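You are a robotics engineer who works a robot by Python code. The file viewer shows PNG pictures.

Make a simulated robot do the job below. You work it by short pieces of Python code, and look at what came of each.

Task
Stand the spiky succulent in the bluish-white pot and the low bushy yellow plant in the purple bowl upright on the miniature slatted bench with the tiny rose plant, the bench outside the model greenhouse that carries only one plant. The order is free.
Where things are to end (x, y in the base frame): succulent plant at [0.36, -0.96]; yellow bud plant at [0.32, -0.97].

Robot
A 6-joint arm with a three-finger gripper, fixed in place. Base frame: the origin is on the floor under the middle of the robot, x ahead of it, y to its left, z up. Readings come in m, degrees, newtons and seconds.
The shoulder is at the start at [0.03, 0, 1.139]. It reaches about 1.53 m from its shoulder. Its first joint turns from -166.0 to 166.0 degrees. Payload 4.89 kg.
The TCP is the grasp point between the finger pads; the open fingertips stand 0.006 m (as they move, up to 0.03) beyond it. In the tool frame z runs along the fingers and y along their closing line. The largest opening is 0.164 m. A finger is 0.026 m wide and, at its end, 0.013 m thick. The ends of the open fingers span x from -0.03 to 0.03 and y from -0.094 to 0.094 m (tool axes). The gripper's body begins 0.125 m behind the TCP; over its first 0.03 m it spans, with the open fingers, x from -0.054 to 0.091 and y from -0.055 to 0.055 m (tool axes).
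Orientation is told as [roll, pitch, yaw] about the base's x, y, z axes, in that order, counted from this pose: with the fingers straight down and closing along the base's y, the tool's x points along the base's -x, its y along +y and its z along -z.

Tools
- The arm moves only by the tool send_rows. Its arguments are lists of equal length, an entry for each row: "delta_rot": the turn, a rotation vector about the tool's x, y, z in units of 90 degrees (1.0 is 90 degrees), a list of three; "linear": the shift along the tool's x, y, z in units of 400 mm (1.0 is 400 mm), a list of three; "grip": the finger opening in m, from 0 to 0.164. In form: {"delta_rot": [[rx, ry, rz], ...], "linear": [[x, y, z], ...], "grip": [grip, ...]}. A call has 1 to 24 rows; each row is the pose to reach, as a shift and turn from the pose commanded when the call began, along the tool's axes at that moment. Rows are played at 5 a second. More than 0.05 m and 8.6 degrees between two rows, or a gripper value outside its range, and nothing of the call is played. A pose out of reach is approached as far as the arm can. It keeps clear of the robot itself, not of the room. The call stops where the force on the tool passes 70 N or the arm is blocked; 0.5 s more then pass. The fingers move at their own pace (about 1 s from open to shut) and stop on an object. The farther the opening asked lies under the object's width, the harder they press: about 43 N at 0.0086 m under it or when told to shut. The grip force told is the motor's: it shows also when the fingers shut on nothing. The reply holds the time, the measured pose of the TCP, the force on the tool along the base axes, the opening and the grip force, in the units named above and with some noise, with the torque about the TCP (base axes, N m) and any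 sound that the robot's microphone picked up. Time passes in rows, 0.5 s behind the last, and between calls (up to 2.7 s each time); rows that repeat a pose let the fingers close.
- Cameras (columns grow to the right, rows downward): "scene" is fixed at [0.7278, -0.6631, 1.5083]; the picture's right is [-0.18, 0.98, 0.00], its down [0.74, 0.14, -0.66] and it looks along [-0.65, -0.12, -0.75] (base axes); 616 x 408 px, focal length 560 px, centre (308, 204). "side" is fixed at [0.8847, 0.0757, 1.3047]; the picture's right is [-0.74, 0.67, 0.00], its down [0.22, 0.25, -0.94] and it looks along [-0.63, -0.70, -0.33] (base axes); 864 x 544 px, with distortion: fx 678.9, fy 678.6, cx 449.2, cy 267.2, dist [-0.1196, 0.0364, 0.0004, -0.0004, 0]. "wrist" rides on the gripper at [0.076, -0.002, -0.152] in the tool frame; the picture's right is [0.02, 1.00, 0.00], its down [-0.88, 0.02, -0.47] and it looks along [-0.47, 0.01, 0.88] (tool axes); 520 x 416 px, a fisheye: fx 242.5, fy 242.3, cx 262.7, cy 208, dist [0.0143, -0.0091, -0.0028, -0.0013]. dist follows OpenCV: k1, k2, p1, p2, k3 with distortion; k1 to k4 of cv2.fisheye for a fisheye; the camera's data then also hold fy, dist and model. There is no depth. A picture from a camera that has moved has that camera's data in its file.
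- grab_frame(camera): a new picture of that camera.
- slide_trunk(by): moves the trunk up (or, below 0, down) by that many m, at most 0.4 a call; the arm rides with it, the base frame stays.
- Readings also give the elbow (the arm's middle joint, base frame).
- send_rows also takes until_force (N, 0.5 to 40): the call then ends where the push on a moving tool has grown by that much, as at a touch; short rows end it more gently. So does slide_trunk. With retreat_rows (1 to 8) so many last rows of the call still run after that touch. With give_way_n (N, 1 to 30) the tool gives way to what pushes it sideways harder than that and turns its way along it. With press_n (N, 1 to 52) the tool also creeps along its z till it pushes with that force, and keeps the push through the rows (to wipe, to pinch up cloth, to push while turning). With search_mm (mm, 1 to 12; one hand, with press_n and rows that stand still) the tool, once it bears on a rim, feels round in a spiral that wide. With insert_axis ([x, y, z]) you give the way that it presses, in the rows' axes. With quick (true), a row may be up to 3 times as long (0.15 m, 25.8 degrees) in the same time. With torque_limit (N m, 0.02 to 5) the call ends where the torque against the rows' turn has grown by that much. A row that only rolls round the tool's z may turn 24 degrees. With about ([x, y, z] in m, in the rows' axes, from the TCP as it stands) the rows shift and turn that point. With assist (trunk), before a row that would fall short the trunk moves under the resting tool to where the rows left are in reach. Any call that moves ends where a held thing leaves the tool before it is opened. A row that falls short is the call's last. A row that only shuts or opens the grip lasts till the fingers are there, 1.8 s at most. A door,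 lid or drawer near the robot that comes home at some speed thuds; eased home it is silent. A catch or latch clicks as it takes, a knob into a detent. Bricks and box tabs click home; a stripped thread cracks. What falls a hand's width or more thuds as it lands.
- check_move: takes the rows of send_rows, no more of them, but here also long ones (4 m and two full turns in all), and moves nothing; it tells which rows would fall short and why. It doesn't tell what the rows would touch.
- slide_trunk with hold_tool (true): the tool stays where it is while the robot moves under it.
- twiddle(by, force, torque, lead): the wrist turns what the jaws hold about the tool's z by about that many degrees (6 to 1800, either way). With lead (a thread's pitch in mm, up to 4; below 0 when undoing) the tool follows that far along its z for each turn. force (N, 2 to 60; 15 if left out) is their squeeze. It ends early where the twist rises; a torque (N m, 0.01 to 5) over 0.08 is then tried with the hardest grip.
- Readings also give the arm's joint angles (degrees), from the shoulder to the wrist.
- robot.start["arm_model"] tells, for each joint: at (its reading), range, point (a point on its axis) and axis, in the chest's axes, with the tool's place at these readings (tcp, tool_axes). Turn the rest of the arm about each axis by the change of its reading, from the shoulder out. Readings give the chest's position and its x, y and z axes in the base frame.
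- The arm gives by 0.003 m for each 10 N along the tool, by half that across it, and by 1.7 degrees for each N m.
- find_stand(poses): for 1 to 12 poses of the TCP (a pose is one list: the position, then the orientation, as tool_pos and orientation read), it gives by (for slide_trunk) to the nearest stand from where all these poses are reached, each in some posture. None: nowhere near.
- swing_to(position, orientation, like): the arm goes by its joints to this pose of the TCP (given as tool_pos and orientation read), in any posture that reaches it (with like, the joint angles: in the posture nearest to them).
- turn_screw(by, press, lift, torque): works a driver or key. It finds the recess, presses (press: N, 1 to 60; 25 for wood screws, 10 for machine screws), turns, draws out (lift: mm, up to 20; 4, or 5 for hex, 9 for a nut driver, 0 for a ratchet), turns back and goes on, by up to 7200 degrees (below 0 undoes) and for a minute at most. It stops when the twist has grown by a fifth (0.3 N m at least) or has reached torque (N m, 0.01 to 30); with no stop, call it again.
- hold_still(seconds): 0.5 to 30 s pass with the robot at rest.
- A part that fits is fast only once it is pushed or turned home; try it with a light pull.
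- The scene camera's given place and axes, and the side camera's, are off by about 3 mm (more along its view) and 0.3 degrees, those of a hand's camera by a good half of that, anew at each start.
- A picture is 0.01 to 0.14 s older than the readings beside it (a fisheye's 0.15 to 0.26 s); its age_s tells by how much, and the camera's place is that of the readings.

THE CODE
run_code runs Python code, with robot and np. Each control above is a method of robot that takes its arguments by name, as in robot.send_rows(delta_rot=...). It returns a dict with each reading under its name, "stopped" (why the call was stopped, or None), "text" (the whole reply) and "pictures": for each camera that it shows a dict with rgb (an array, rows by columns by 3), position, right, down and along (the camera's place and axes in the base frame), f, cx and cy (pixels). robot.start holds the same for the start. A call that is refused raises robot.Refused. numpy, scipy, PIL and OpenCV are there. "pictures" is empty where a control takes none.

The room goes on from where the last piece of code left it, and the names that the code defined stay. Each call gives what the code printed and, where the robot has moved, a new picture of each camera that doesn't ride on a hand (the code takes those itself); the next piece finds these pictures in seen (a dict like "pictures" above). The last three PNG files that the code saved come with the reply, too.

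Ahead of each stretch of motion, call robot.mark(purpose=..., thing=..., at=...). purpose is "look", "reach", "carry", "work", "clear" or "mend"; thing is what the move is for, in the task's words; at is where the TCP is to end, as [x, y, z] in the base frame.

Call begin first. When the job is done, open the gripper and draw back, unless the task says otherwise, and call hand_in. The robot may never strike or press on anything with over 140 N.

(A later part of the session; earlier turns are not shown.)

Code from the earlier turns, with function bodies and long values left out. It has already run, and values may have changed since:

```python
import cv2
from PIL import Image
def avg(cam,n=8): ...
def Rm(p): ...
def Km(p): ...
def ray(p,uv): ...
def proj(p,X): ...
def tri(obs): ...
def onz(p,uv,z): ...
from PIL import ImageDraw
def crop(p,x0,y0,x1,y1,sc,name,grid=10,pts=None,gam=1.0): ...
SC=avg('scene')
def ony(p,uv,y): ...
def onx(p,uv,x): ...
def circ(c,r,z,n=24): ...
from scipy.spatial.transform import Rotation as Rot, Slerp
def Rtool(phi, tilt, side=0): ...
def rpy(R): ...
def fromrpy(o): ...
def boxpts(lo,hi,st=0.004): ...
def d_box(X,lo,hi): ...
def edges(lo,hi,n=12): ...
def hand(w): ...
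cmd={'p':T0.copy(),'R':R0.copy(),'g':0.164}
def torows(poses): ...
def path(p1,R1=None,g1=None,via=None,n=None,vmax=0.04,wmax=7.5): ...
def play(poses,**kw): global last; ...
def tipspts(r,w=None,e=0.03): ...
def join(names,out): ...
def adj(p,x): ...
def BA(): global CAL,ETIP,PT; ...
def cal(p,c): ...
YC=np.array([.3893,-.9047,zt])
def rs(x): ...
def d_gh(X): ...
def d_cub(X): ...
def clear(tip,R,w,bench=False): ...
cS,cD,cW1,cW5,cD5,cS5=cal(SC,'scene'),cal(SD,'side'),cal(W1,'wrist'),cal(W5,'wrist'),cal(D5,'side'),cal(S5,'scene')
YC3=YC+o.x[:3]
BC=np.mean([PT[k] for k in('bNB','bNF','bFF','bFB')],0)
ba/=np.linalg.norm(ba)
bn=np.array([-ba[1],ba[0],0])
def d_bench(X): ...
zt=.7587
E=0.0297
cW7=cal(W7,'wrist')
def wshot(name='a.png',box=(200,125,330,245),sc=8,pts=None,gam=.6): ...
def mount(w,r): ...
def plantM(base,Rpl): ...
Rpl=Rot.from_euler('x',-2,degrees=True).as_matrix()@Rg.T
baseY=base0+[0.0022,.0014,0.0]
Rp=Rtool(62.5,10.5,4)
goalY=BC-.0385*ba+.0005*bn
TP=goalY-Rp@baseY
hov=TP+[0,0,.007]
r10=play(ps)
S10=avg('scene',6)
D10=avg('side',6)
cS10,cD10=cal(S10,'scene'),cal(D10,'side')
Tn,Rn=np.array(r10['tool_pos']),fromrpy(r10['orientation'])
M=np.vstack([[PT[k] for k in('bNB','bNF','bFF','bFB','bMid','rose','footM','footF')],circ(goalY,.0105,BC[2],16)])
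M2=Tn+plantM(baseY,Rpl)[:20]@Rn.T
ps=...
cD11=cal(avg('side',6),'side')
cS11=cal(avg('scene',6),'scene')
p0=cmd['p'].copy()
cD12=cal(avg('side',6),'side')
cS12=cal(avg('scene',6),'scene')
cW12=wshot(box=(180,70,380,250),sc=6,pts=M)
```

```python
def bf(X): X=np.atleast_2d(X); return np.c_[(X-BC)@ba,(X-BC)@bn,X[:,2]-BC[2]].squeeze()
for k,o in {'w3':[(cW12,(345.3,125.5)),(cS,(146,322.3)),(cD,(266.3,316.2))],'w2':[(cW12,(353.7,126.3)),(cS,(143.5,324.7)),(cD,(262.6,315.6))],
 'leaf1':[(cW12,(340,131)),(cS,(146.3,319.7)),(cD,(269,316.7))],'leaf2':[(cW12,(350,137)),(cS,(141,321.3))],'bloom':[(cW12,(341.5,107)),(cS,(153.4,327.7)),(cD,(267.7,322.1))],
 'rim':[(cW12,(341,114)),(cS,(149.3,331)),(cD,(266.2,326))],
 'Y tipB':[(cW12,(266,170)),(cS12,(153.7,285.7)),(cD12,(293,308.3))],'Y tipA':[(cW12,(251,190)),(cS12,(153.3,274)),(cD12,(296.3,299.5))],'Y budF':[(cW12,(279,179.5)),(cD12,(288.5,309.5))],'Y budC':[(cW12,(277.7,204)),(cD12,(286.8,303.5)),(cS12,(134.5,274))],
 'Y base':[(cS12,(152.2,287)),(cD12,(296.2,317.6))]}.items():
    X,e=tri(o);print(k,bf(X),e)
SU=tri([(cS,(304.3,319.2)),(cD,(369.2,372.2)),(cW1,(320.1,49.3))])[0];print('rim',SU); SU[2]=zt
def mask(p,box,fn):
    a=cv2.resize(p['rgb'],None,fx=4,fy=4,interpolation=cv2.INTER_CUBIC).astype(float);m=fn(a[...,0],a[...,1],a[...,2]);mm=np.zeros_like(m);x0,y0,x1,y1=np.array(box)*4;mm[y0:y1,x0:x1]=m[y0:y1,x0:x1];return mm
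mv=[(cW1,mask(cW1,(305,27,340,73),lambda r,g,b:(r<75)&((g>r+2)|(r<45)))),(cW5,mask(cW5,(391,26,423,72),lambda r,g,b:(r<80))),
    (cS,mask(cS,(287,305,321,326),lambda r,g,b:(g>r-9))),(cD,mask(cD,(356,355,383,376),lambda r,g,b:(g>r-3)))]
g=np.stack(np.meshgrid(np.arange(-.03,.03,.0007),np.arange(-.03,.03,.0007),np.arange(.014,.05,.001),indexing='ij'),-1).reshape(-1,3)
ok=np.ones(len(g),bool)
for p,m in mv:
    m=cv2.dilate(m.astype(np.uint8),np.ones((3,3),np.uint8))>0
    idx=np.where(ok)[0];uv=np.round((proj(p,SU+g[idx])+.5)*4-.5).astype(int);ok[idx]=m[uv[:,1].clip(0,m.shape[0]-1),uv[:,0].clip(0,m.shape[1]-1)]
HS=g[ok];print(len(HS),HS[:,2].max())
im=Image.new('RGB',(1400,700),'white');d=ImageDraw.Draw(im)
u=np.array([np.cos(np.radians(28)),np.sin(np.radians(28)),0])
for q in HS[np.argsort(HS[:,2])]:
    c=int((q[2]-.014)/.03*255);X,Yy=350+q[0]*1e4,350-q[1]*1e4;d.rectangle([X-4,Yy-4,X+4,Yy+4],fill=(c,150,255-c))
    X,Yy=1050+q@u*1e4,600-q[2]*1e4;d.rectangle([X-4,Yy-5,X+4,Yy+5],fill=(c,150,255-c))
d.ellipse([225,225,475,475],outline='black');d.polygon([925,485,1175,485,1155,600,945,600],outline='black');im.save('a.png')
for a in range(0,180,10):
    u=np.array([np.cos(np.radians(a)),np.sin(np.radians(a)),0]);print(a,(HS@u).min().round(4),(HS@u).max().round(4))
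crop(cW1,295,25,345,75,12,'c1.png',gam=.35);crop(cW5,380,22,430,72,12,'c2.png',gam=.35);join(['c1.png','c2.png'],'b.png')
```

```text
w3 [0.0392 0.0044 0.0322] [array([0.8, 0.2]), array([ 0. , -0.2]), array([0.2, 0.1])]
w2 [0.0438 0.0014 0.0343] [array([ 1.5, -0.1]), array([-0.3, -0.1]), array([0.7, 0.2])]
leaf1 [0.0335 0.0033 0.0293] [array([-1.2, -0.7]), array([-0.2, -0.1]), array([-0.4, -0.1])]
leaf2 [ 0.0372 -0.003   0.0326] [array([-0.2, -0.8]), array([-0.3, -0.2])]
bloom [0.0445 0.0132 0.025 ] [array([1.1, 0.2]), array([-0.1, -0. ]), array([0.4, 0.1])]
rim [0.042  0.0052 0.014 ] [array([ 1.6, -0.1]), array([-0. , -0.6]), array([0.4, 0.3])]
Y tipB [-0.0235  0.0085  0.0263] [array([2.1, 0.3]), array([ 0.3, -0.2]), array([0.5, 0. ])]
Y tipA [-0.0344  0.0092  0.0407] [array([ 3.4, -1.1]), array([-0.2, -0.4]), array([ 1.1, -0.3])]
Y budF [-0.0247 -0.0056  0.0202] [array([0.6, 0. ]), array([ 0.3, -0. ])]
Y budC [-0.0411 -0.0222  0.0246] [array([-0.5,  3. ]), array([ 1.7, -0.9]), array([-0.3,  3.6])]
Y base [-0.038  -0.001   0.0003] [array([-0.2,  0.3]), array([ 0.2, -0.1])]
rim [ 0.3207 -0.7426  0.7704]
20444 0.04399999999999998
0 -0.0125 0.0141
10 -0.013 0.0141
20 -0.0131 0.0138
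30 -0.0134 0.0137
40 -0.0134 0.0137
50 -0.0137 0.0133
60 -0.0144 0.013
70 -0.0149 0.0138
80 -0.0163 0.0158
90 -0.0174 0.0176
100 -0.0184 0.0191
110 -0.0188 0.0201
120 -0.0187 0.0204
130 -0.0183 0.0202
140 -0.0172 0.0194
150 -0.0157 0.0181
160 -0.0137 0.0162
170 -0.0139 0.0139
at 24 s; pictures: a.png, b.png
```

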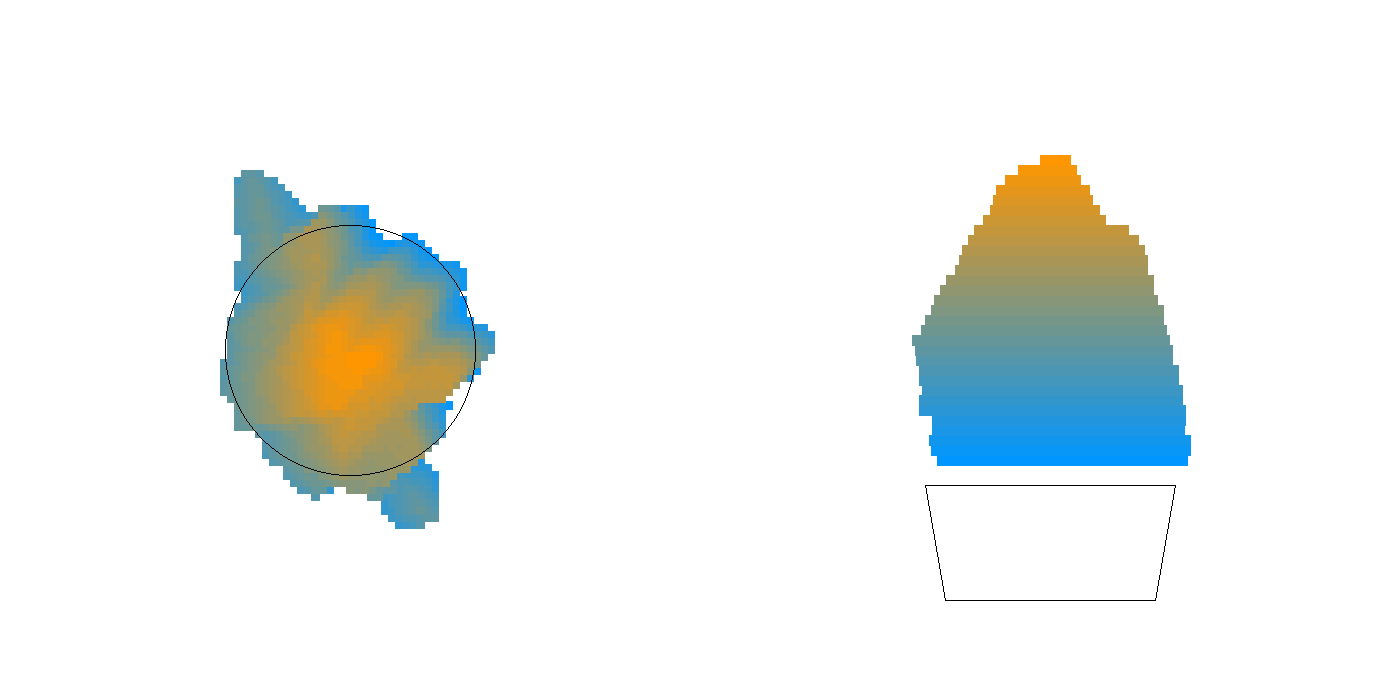

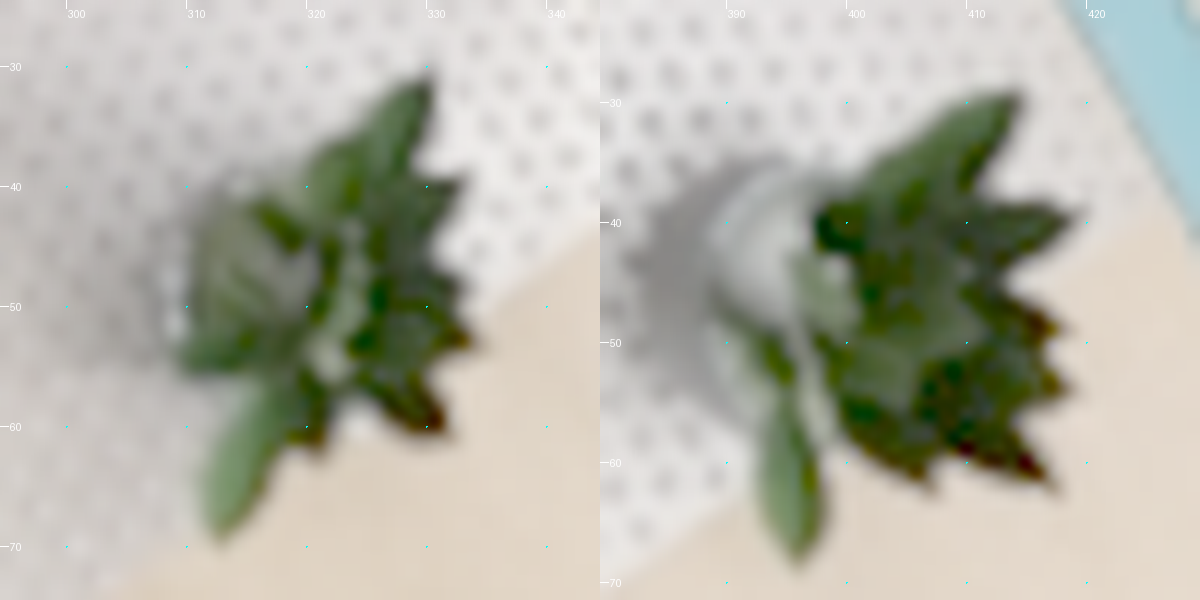

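```python
for uv in((288,342.5),(292,342.5),(287,345),(295,348)): print([onz(cS,uv,zt+h) for h in(.003,.01)])
print(tri([(cS,(291,345.5)),(cD,(343.5,382.3)),(cW1,(333,86)),(cW5,(405,87))]))
ims=[]
for i,phi in enumerate((98,-50)):
    R=Rtool(phi,3,-3.5);T=SU+[0,0,.0045]-E*R[:,2];fp=tipspts({'tool_pos':T,'orientation':rpy(R)},.040,E);print(phi,fp[[0,1,2,3,4,5,10,11]])
    crop(cW1,280,10,370,120,7,f'c{i}.png',gam=.6,pts=proj(cW1,fp))
join(['c0.png','c1.png'],'a.png')
for phi,tilt,side in((19.5,3,-2),(19.5,3,-3.5),(19.5,0,-3.5),(16,3,-3.5)):
    print(phi,tilt,side,clear(BC+.007*ba+[0,0,.0045],Rtool(phi,tilt,side),.036))
```

```text
[array([ 0.3575, -0.7598,  0.7617]), array([ 0.361 , -0.7589,  0.7687])]
[array([ 0.3565, -0.7541,  0.7617]), array([ 0.36  , -0.7532,  0.7687])]
[array([ 0.3617, -0.7604,  0.7617]), array([ 0.3651, -0.7595,  0.7687])]
[array([ 0.3642, -0.7481,  0.7617]), array([ 0.3676, -0.7473,  0.7687])]
(array([ 0.362 , -0.7557,  0.7612]), [array([-0.8,  0.4]), array([ 0.5, -0. ]), array([-0.1, -0.9]), array([0.6, 0.7])])
98 [[ 0.3028 -0.7583  0.7627]
 [ 0.2899 -0.7602  0.7619]
 [ 0.2992 -0.7326  0.7613]
 [ 0.2863 -0.7345  0.7605]
 [ 0.3447 -0.7694  0.766 ]
 [ 0.3575 -0.7676  0.7668]
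 [ 0.3363 -0.7101  0.7628]
 [ 0.3492 -0.7083  0.7636]]
-50 [[ 0.3276 -0.7198  0.7627]
 [ 0.3376 -0.7114  0.7619]
 [ 0.3443 -0.7397  0.7613]
 [ 0.3542 -0.7313  0.7605]
 [ 0.2862 -0.7326  0.766 ]
 [ 0.2763 -0.7409  0.7668]
 [ 0.3247 -0.7785  0.7628]
 [ 0.3148 -0.7868  0.7636]]
19.5 3 -2 {'thumb': (67, 79), 'two': (34, 16), 'body': (33, 12), 'wrist': (78, 36)}
19.5 3 -3.5 {'thumb': (67, 79), 'two': (34, 18), 'body': (33, 16), 'wrist': (77, 42)}
19.5 0 -3.5 {'thumb': (66, 79), 'two': (30, 18), 'body': (24, 16), 'wrist': (65, 43)}
16 3 -3.5 {'thumb': (68, 80), 'two': (32, 19), 'body': (33, 17), 'wrist': (80, 41)}
at 24 s; pictures: a.png
```

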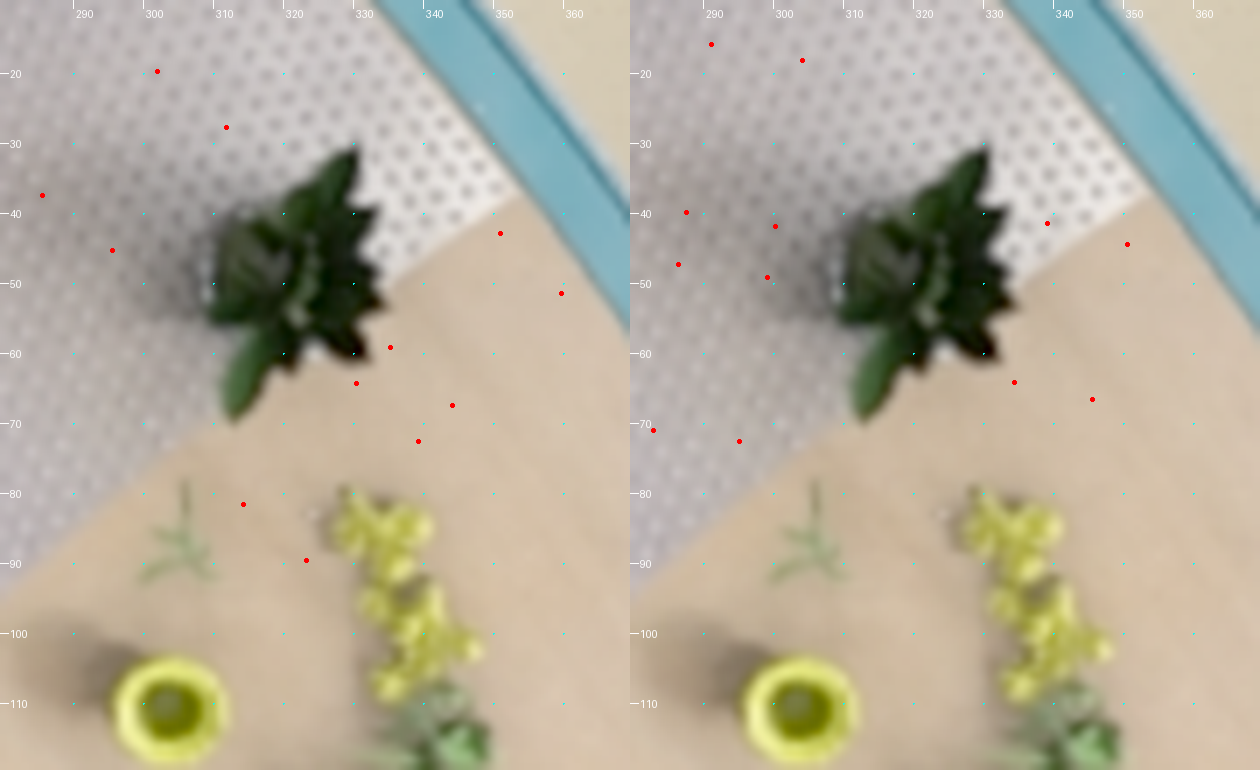

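```python
from scipy.interpolate import PchipInterpolator
Rs=Rtool(-50,3,-2.5)
TS=SU+[0,0,.0042]-E*Rs[:,2]; preS=TS-.05*Rs[:,2]
p0=cmd['p'].copy();ax=-Rp[:,2]
def keyed(tk,pk,tr,ur,Ra,Rb,gs,N):
    P_=PchipInterpolator(tk,np.array(pk));U=PchipInterpolator(tr,ur);sl=Slerp([0,1],Rot.from_matrix([Ra,Rb]))
    return [(P_(i),sl(float(np.clip(U(i),0,1))).as_matrix(),gs[0]+(gs[1]-gs[0])*float(np.clip(U(i),0,1))) for i in range(1,N+1)]
ps=keyed([0,1,3,6,9,14,19,22,23],[p0,p0+.004*ax,p0+.022*ax,p0+.052*ax+[.002,.006,0],[.338,-.925,.892],[.331,-.825,.886],[.324,-.752,.860],preS+[0,0,.002],preS],
         [0,6,8,21,23],[0,0,.045,.955,1],Rp,Rs,(.0405,.046),23)
YB=BC-.0385*ba
def d_yel(X):
    q=np.c_[np.hypot(*(X-YB)[:,:2].T)-.024,X[:,2]-.842];return np.linalg.norm(np.maximum(q,0),axis=1)+np.minimum(q.max(1),0)
def report(ps):
    pp,RR=cmd['p'],cmd['R']
    for p,R,g in ps:
        c=clear(p+.03*R[:,2],R,g);X=p+np.vstack(list(hand(g).values()))@R.T
        print(p,round(np.linalg.norm(p-pp),3),round(np.degrees(Rot.from_matrix(RR.T@R).magnitude()),1),min(v[0] for v in c.values()),min(v[1] for v in c.values()),round(d_bench(X).min()*1e3),round(d_yel(X).min()*1e3));pp,RR=p,R
report(ps);print(robot.check_move(**torows(ps))['text'])
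```

```text
[ 0.3241 -0.9725  0.8344] 0.004 0.0 9 10 7 -7
[ 0.3252 -0.9716  0.8422] 0.008 0.0 12 11 15 -7
[ 0.3267 -0.9702  0.8521] 0.01 0.0 15 14 19 -7
[ 0.3287 -0.968   0.8627] 0.011 0.0 18 15 21 -7
[ 0.331  -0.9648  0.8736] 0.012 0.0 22 17 20 1
[ 0.3331 -0.9603  0.8815] 0.009 0.0 25 20 21 9
[ 0.3352 -0.9521  0.8865] 0.01 1.7 28 23 23 15
[ 0.3371 -0.9395  0.8904] 0.013 3.4 36 20 25 20
[ 0.338 -0.925  0.892] 0.015 4.4 45 22 29 23
[ 0.3375 -0.908   0.8917] 0.017 6.1 56 30 35 24
[ 0.3362 -0.8875  0.8908] 0.021 7.5 67 45 45 29
[ 0.3345 -0.8654  0.8895] 0.022 8.6 79 63 60 44
[ 0.3326 -0.8439  0.8879] 0.022 9.4 93 82 75 65
[ 0.331 -0.825  0.886] 0.019 9.9 105 100 88 87
[ 0.3294 -0.8073  0.8829] 0.018 10.1 111 120 101 108
[ 0.3275 -0.7893  0.8779] 0.019 9.9 122 131 115 122
[ 0.3258 -0.7728  0.872 ] 0.018 9.4 135 139 129 132
[ 0.3245 -0.7597  0.8657] 0.015 8.6 147 147 141 141
[ 0.324 -0.752  0.86 ] 0.01 7.5 155 153 149 147
[ 0.3245 -0.7478  0.8542] 0.007 6.1 157 157 154 151
[ 0.3255 -0.7448  0.8485] 0.007 4.4 156 161 157 153
[ 0.3261 -0.7436  0.8444] 0.004 2.9 156 163 159 154
[ 0.3261 -0.7436  0.8424] 0.002 2.1 154 164 160 154
every row is in reach
at 24 s; pictures: scene, side
```

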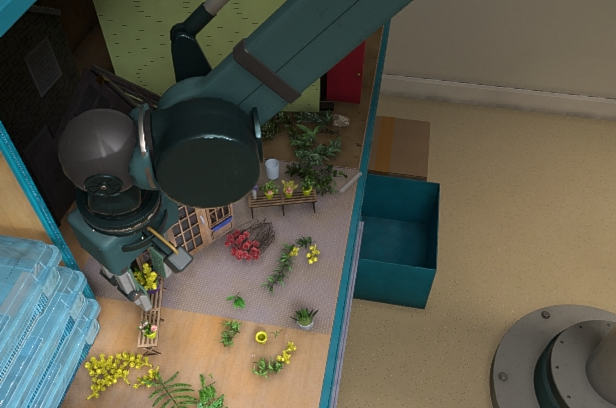

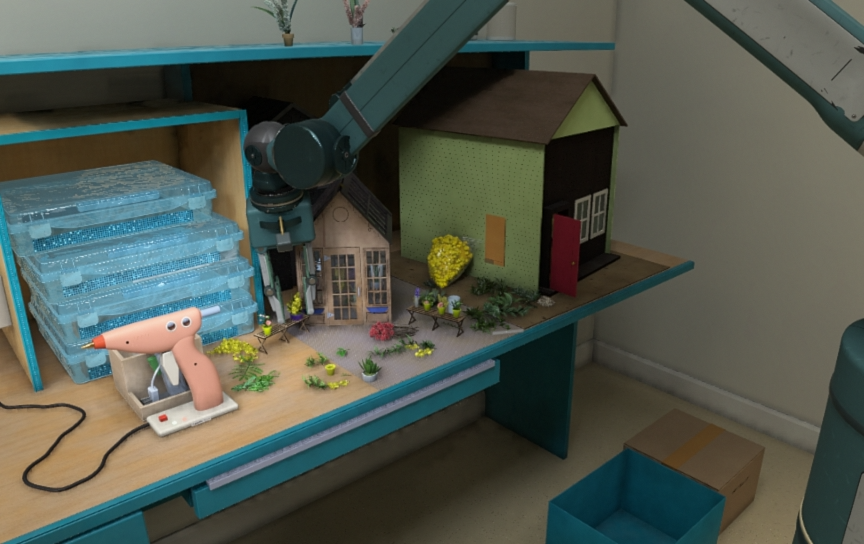

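```python
Rs=Rtool(-48,3,-2.5)
TS=SU+[0,0,.0042]-E*Rs[:,2]; preS=TS-.05*Rs[:,2]
ps=[(p0+d*ax+np.array([.002,.005,0])*e,Rp,.0405) for d,e in((.004,0),(.012,0),(.022,0),(.033,.1),(.044,.45),(.053,1))]
play(ps)
robot.mark(purpose='reach',thing='succulent in the bluish-white pot',at=TS.tolist())
q0=cmd['p'].copy()
ps=keyed([0,1,3,8,14,18,19],[q0,q0+[.002,.008,.004],[.338,-.922,.892],[.331,-.825,.886],[.325,-.754,.862],preS+[0,0,.002],preS],
         [0,1,2,3,16,18,19],[0,.008,.045,.105,.905,.99,1],Rp,Rs,(.0405,.046),19)
ps.append(ps[-1])
report(ps[:6])
r13=play(ps)
fp=tipspts({'tool_pos':TS,'orientation':rpy(Rs)},.046,E)
cW13=wshot(box=(190,100,330,230),sc=8,pts=np.vstack([circ(SU,.0125,zt+.0117,16),fp,[PT['ypot']],tipspts(r13,e=E)]))
```

```text
time: 25.4
tool_pos: [0.3335, -0.9606, 0.8829]
orientation: [-3.9, -10.6, -117.4]
wrist_force: [0.4, -0.2, -0.5]
torque: [-0.05, 0.0, 0.0]
width: 0.0411
finger_force: 0.1
joint angles: [69.4, 50.5, 0.0, 128.6, -10.5, 85.9, 48.8]
elbow: [0.1892, -0.427, 1.5143]
joints allow a turn about the tool's z of: [120.0, -220.0]
trunk travel left (down, up): [-0.186, 0.204]
chest position: [0.0016, -0.0003, 1.1403]
chest axes: [[1.0, 0.0, 0.0], [0.0, 1.0, -0.0001], [0.0, 0.0001, 1.0]]
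cmd [ 0.3332 -0.9612  0.8825] [  -4.   -10.5 -117.5]
[ 0.3352 -0.9532  0.8865] 0.009 0.9 28 23 23 15
[ 0.337  -0.9393  0.8901] 0.014 4.1 36 21 24 20
[ 0.338 -0.922  0.892] 0.017 6.6 47 22 29 23
[ 0.3375 -0.9034  0.8917] 0.019 6.8 58 33 37 25
[ 0.3361 -0.8827  0.8908] 0.021 7.0 69 48 48 31
[ 0.3343 -0.8616  0.8894] 0.021 7.1 82 66 63 48
time: 29.6
tool_pos: [0.3268, -0.7426, 0.8416]
orientation: [2.8, -3.0, 131.9]
wrist_force: [-0.5, -0.9, -0.3]
torque: [0.02, 0.05, 0.0]
width: 0.0438
finger_force: 0.0
joint angles: [66.9, 41.4, 0.0, 144.5, -3.5, 92.0, 161.1]
elbow: [0.1826, -0.3589, 1.5843]
joints allow a turn about the tool's z of: [10.0, -330.0]
trunk travel left (down, up): [-0.186, 0.204]
chest position: [0.0016, -0.0005, 1.1402]
chest axes: [[1.0, 0.0, 0.0], [0.0, 1.0, 0.0001], [0.0, -0.0001, 1.0]]
cmd [ 0.3261 -0.7434  0.8424] [  2.5  -3.  132. ]
at 30 s; pictures: scene, side, a.png
```

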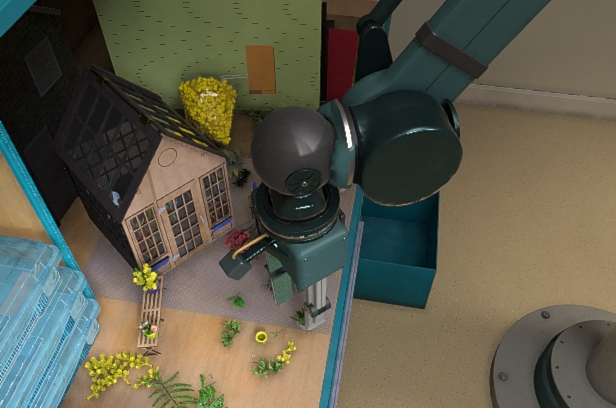

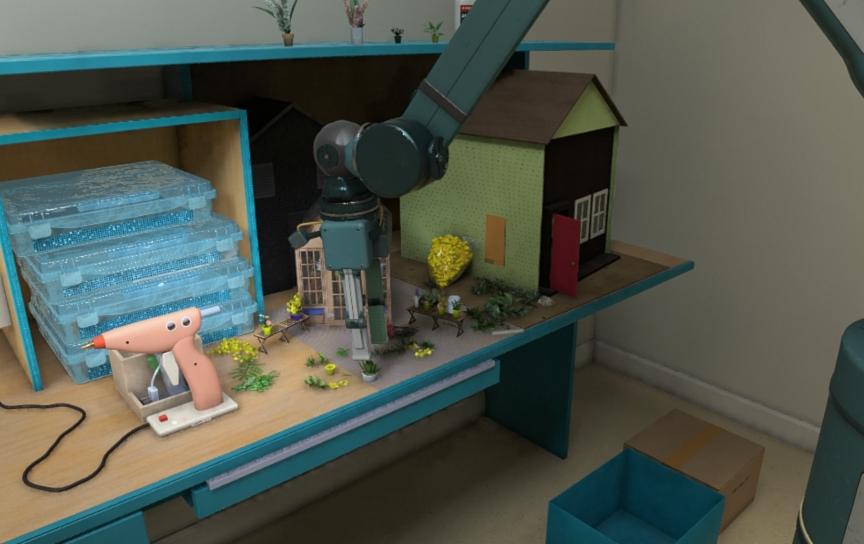

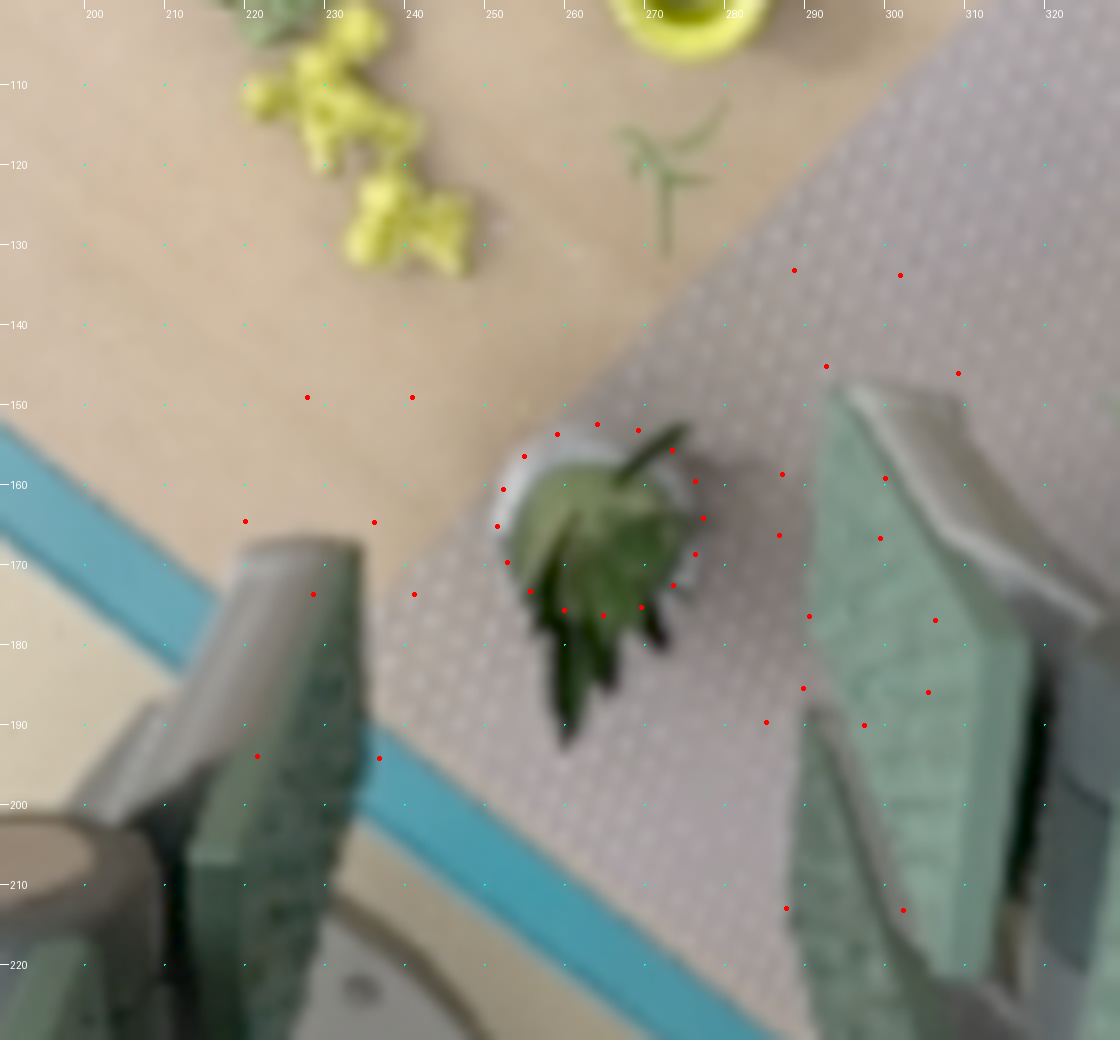

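```python
TS2=TS-0.0006*Rs[:,1]-0.0005*Rs[:,0]
ps=path(TS2,Rs,0.044,n=9); ps+=[ps[-1]]
r14=play(ps,until_force=3)
cW14=wshot(box=(215,135,315,225),sc=10,pts=np.vstack([circ(SU,.0125,zt+.0117,16),tipspts(r14,e=E)]))
```

```text
time: 32.2
tool_pos: [0.3226, -0.7407, 0.793]
orientation: [2.7, -3.0, 131.9]
wrist_force: [0.5, -0.1, -0.3]
torque: [0.0, -0.01, 0.02]
width: 0.0438
finger_force: 0.1
joint angles: [67.1, 45.4, 0.0, 148.5, -3.5, 92.0, 160.8]
elbow: [0.1946, -0.3908, 1.5551]
joints allow a turn about the tool's z of: [10.0, -330.0]
trunk travel left (down, up): [-0.186, 0.204]
chest position: [0.0016, -0.0003, 1.1403]
chest axes: [[1.0, 0.0, 0.0], [0.0, 1.0, -0.0001], [0.0, 0.0001, 1.0]]
cmd [ 0.3229 -0.7421  0.7925] [  2.5  -3.  132. ]
at 32 s; pictures: scene, side, a.png
```

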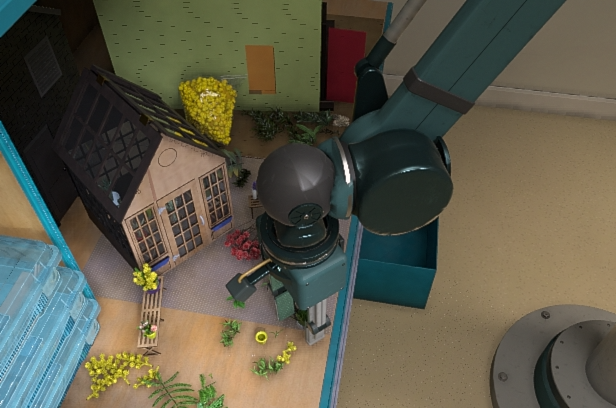

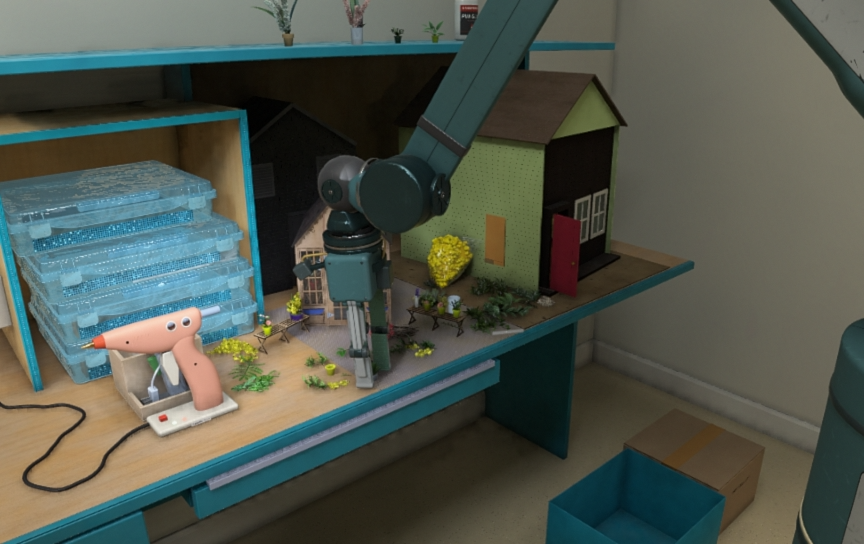

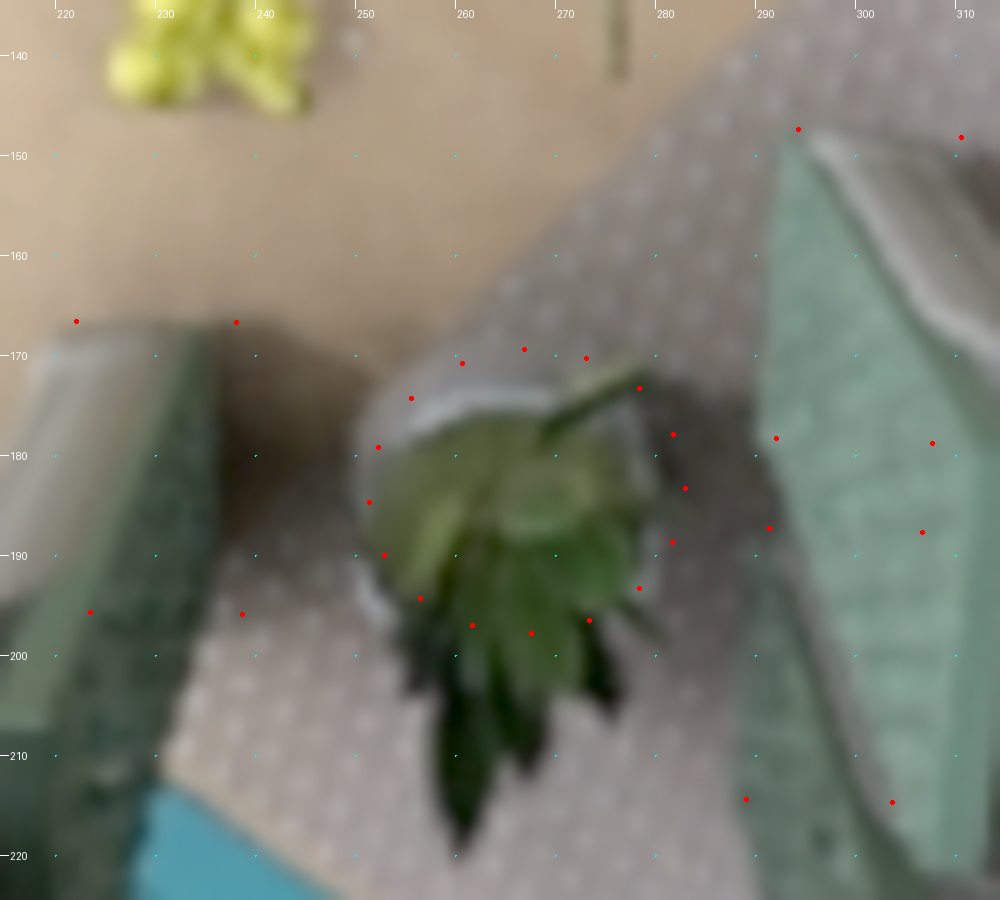

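```python
p=cmd['p']+0.0008*Rs[:,1]
r15=play([(p,Rs,g) for g in(.036,.029,.025,.0215,.0215)])
cW15=wshot(box=(215,135,315,225),sc=10)
```

```text
time: 34.2
tool_pos: [0.3229, -0.742, 0.7919]
orientation: [2.5, -3.1, 131.9]
wrist_force: [-0.3, -0.2, 0.1]
mean force: [0.03, -0.1, -0.08]
torque: [0.0, 0.0, -0.02]
width: 0.024
finger_force: 8.5
joint angles: [67.2, 45.4, 0.0, 148.5, -3.5, 92.0, 160.8]
elbow: [0.1946, -0.3908, 1.5551]
joints allow a turn about the tool's z of: [10.0, -330.0]
trunk travel left (down, up): [-0.186, 0.204]
chest position: [0.0016, -0.0004, 1.1403]
chest axes: [[1.0, 0.0, 0.0], [0.0, 1.0, 0.0], [0.0, 0.0, 1.0]]
cmd [ 0.3223 -0.7427  0.7926] [  2.5  -3.  132. ]
at 34 s; pictures: scene, side, a.png
```

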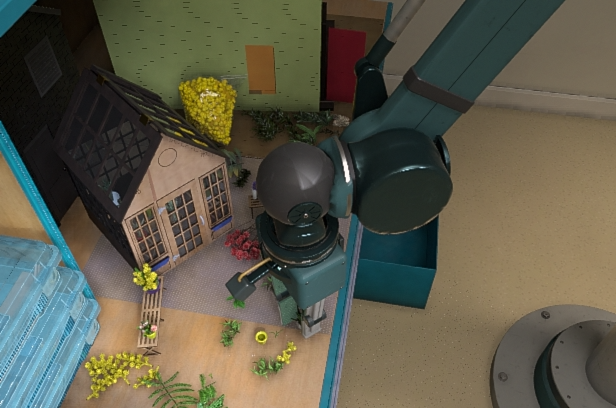

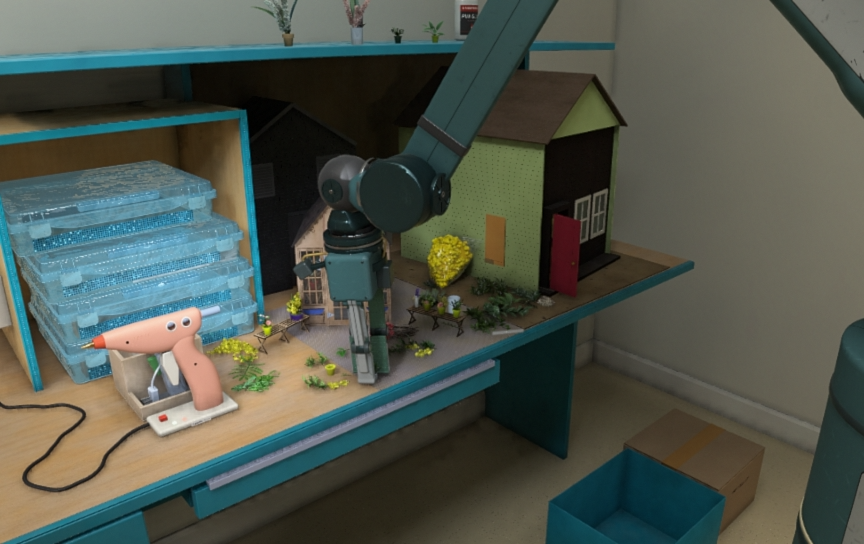

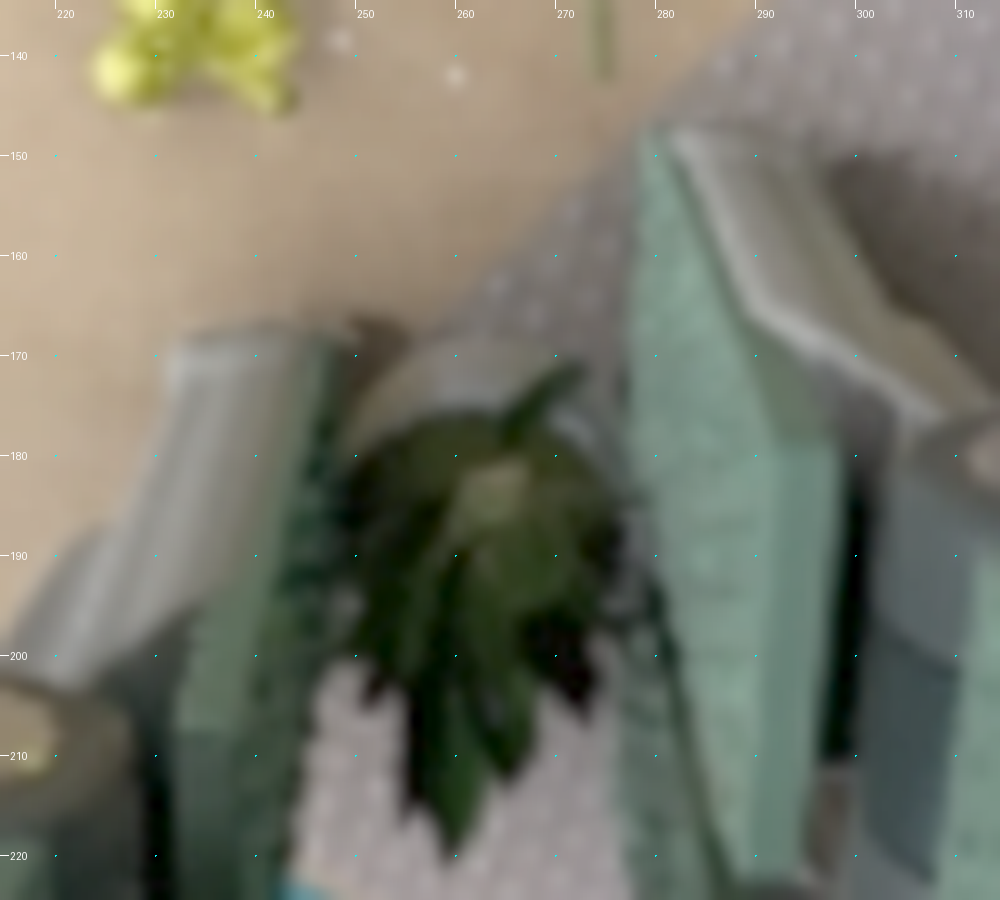

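```python
baseS=np.array([-.0005,0,.0338])
Rq=Rtool(19.5,3,-2)
goalS=BC+.007*ba-.0005*bn; TQ=goalS-Rq@baseS; hovS=TQ+[0,0,.046]+.002*ba
print(goalS,TQ)
robot.mark(purpose='carry',thing='succulent in the bluish-white pot',at=TQ.tolist())
q0=cmd['p'].copy()
ps=keyed([0,1,4,8,13,17,19],[q0,q0+[0,0,.004],q0+[.001,-.004,.036],[.336,-.800,.868],[.358,-.905,.880],hovS+[0,.006,.004],hovS],
         [0,3,16,19],[0,0,1,1],Rs,Rq,(.0215,.0215),19)
report(ps)
ps+=[ps[-1]]*2
r16=play(ps)
fq=tipspts({'tool_pos':TQ,'orientation':rpy(Rq)},.024,.0292)
M=np.vstack([[PT[k] for k in('bNB','bNF','bFF','bFB','bMid','rose','footM','footF')],circ(goalS,.0105,BC[2],16),fq])
cW16=wshot(box=(175,115,345,245),sc=7,pts=M)
cD16=cal(avg('side',6),'side');cS16=cal(avg('scene',6),'scene')
crop(cS16,110,255,190,350,8,'c1.png',gam=.7);crop(cD16,245,270,320,345,10,'c2.png',gam=.7);join(['c1.png','c2.png'],'b.png')
```

```text
[ 0.3635 -0.9622  0.7909] [ 0.3652 -0.9603  0.8246]
[ 0.3223 -0.7427  0.7966] 0.004 0.0 156 189 141 153
[ 0.3224 -0.7432  0.805 ] 0.008 0.0 155 184 146 153
[ 0.3227 -0.7446  0.8169] 0.012 0.0 154 176 154 153
[ 0.3233 -0.7467  0.8286] 0.012 1.1 153 168 158 153
[ 0.3249 -0.7533  0.8398] 0.013 3.2 151 158 153 149
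[ 0.3281 -0.7664  0.8514] 0.018 4.8 145 143 140 141
[ 0.3321 -0.783   0.8615] 0.02 6.1 132 127 124 128
[ 0.336 -0.8    0.868] 0.019 7.0 118 113 108 115
[ 0.3402 -0.8188  0.8718] 0.02 7.6 104 100 90 103
[ 0.345  -0.8413  0.8751] 0.023 7.8 88 84 70 86
[ 0.3499 -0.8648  0.8777] 0.024 7.6 77 69 49 62
[ 0.3544 -0.8869  0.8794] 0.023 7.0 63 48 32 37
[ 0.358 -0.905  0.88 ] 0.018 6.1 53 32 22 20
[ 0.3611 -0.9204  0.8795] 0.016 4.8 47 27 19 11
[ 0.3641 -0.9348  0.8781] 0.015 3.2 41 29 17 8
[ 0.3663 -0.9465  0.8763] 0.012 1.1 40 28 15 6
[ 0.3672 -0.9538  0.8746] 0.008 0.0 38 21 13 4
[ 0.3672 -0.9579  0.8727] 0.005 0.0 37 17 12 3
[ 0.3672 -0.9598  0.8706] 0.003 0.0 36 16 9 1
time: 38.5
tool_pos: [0.3684, -0.9571, 0.8707]
orientation: [2.1, -3.4, -160.7]
wrist_force: [0.4, -0.5, 0.7]
mean force: [0.44, -0.25, -0.17]
torque: [-0.01, 0.0, -0.02]
width: 0.0235
finger_force: 8.5
joint angles: [69.6, 52.5, 0.0, 127.4, -3.3, 87.9, 91.1]
elbow: [0.1935, -0.4431, 1.4976]
joints allow a turn about the tool's z of: [80.0, -260.0]
trunk travel left (down, up): [-0.186, 0.204]
chest position: [0.0016, -0.0004, 1.1403]
chest axes: [[1.0, 0.0, 0.0], [0.0, 1.0, 0.0], [0.0, 0.0, 1.0]]
cmd [ 0.3672 -0.9598  0.8706] [   2.    -3.  -160.5]
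at 39 s; pictures: scene, side, a.png, b.png
```

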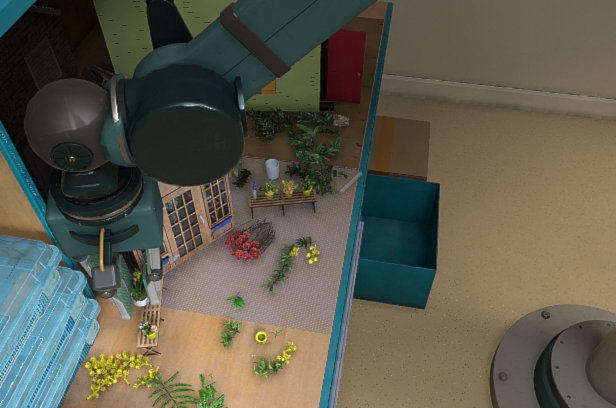

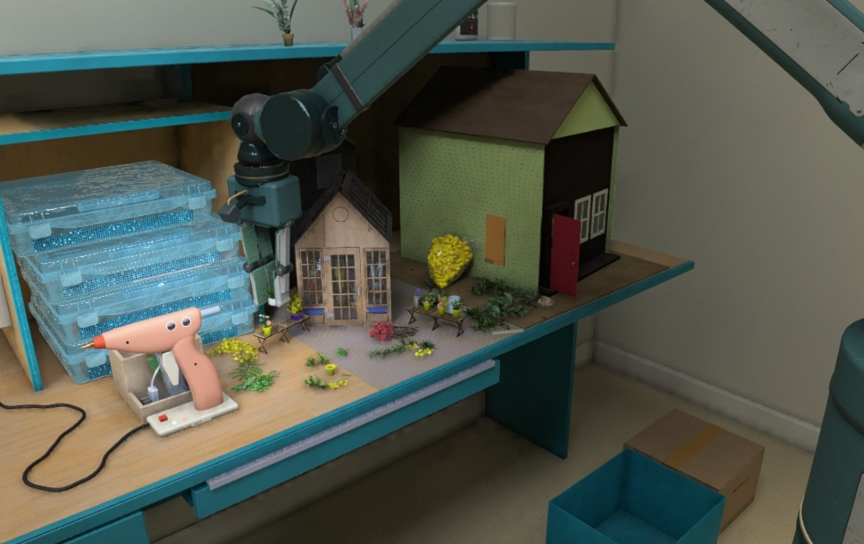

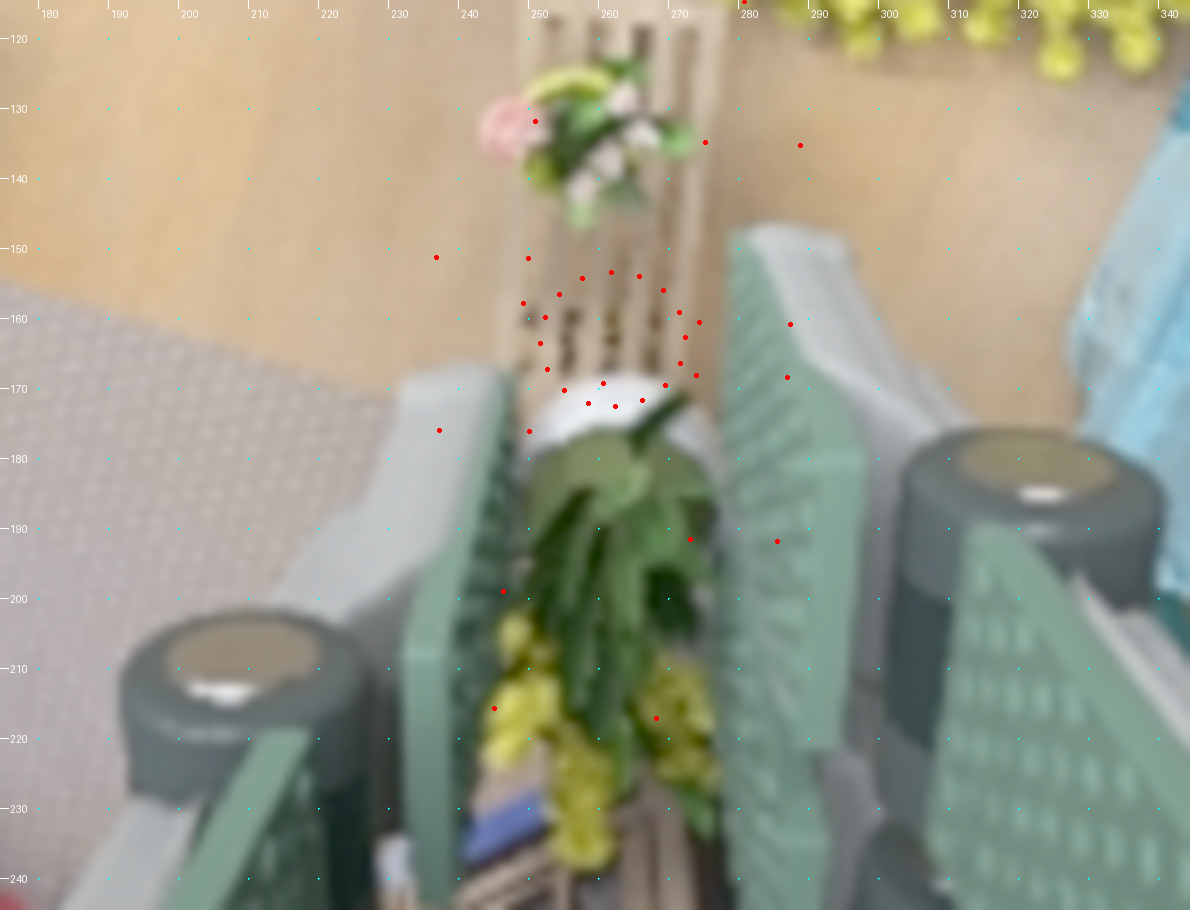

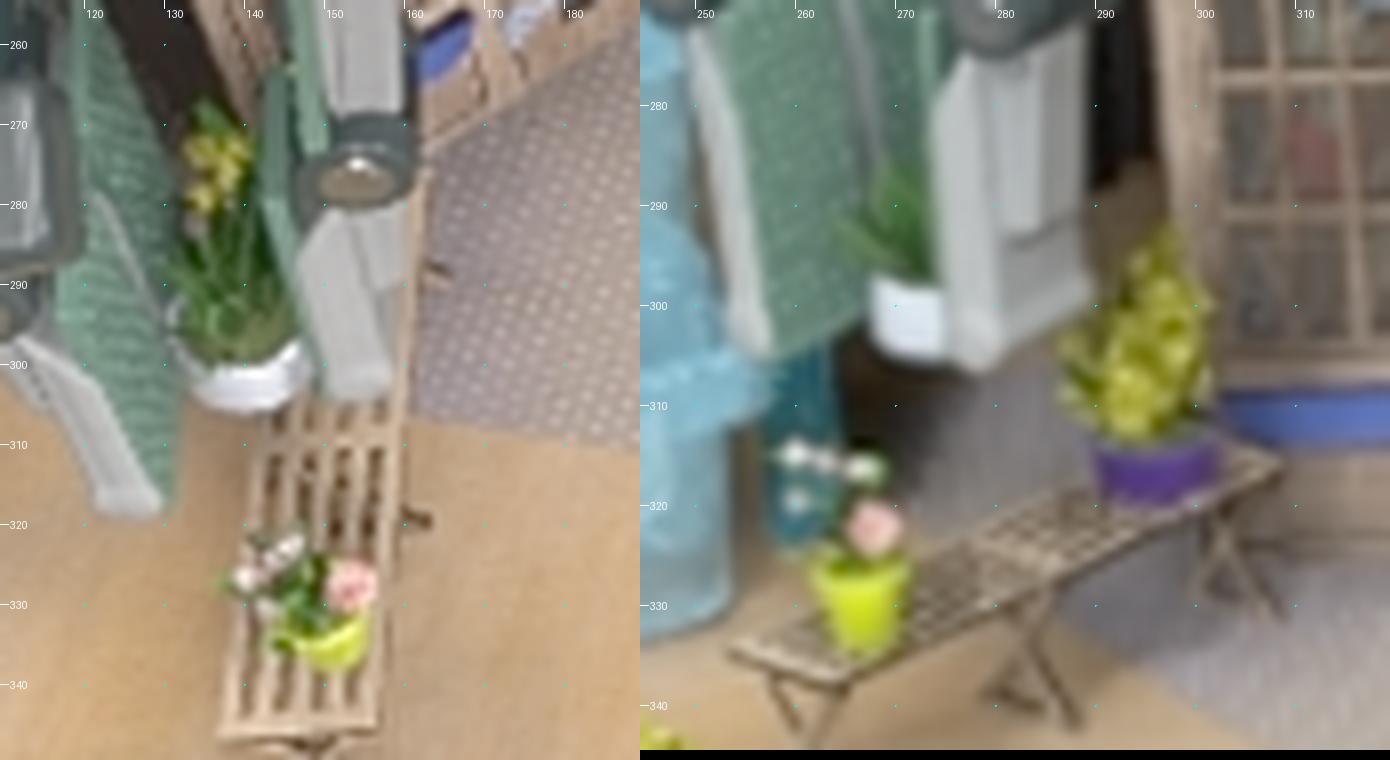

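```python
print('pot bottom',bf(tri([(cS16,(140.3,299.8)),(cD16,(274.3,303.2))])[0]))
print('two +x inner',bf(tri([(cS16,(130.8,318.5)),(cD16,(258.3,305.5))])[0]))
print('thumb +x inner',bf(tri([(cS16,(149,304.3)),(cD16,(274.3,305.3))])[0]))
print(bf(tipspts({'tool_pos':cmd['p'],'orientation':rpy(Rq)},.024,.0292))[[2,10,4]],bf(cmd['p']+Rq@baseS))
print(bf(tipspts(r16,.024,.0292))[[2,10,4]],bf(np.array(r16['tool_pos'])+fromrpy(r16['orientation'])@baseS))
# yellow plant's parts facing the gap, from the picture taken with the hand away
Sx=cal(S12 if 'S12' in globals() else SC,'scene')
o=[(cW12,(280.3,190.5))]
dl=tri([(cW5,(249.3,156.3)),(dict(cW1,position=cW1['position']+YC3-YC-[0,0,.001]),(264.3,188.3)),(cW7,(281,190.3))]);print('dark leaf',dl[0]-YC3,dl[1])
for hgt in(.02,.03,.04): print(hgt,bf(onz(cW12,(281.5,190),BC[2]+hgt)),bf(onz(cW12,(277.5,193),BC[2]+hgt)),bf(onz(cW12,(283.5,179),BC[2]+hgt)))
print('rose back leaf',bf(tri([(cS,(136.3,327.3)),(cW16,(276.5,134)),(cW12,(368,135))])[0]))
print(bf(fq))
crop(cW12,240,155,300,225,14,'a.png',gam=.6)
```

```text
pot bottom [ 0.0114 -0.0032  0.0459]
two +x inner [ 0.042  -0.0115  0.0501]
thumb +x inner [0.0227 0.01   0.0493]
[[ 0.0218  0.0126  0.0495]
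 [ 0.0405 -0.0102  0.0494]
 [-0.0193 -0.0143  0.0526]] [ 0.009  -0.0005  0.046 ]
[[ 0.0236  0.0147  0.0495]
 [ 0.0421 -0.0081  0.0494]
 [-0.0176 -0.012   0.0529]] [0.0107 0.0017 0.0462]
dark leaf [0.015  0.0084 0.0174] [array([-0. ,  1.2]), array([ 1.1, -0.1]), array([-1.8, -1.2])]
0.02 [-0.0299 -0.014   0.02  ] [-0.0342 -0.0143  0.02  ] [-0.0222 -0.0072  0.02  ]
0.03 [-0.0254 -0.0088  0.03  ] [-0.0295 -0.009   0.03  ] [-0.0182 -0.0024  0.03  ]
0.04 [-0.021  -0.0036  0.04  ] [-0.0247 -0.0038  0.04  ] [-0.0142  0.0023  0.04  ]
rose back leaf [ 0.0476 -0.0075  0.0358]
[[-0.0061  0.0108  0.0048]
 [-0.007   0.0237  0.0044]
 [ 0.0198  0.0126  0.0035]
 [ 0.0189  0.0255  0.003 ]
 [-0.0213 -0.0143  0.0066]
 [-0.0204 -0.0273  0.007 ]
 [ 0.0046 -0.0125  0.0052]
 [ 0.0055 -0.0255  0.0056]
 [ 0.0126 -0.012   0.0048]
 [ 0.0135 -0.0249  0.0052]
 [ 0.0385 -0.0102  0.0034]
 [ 0.0394 -0.0232  0.0039]]
at 39 s; pictures: a.png
```

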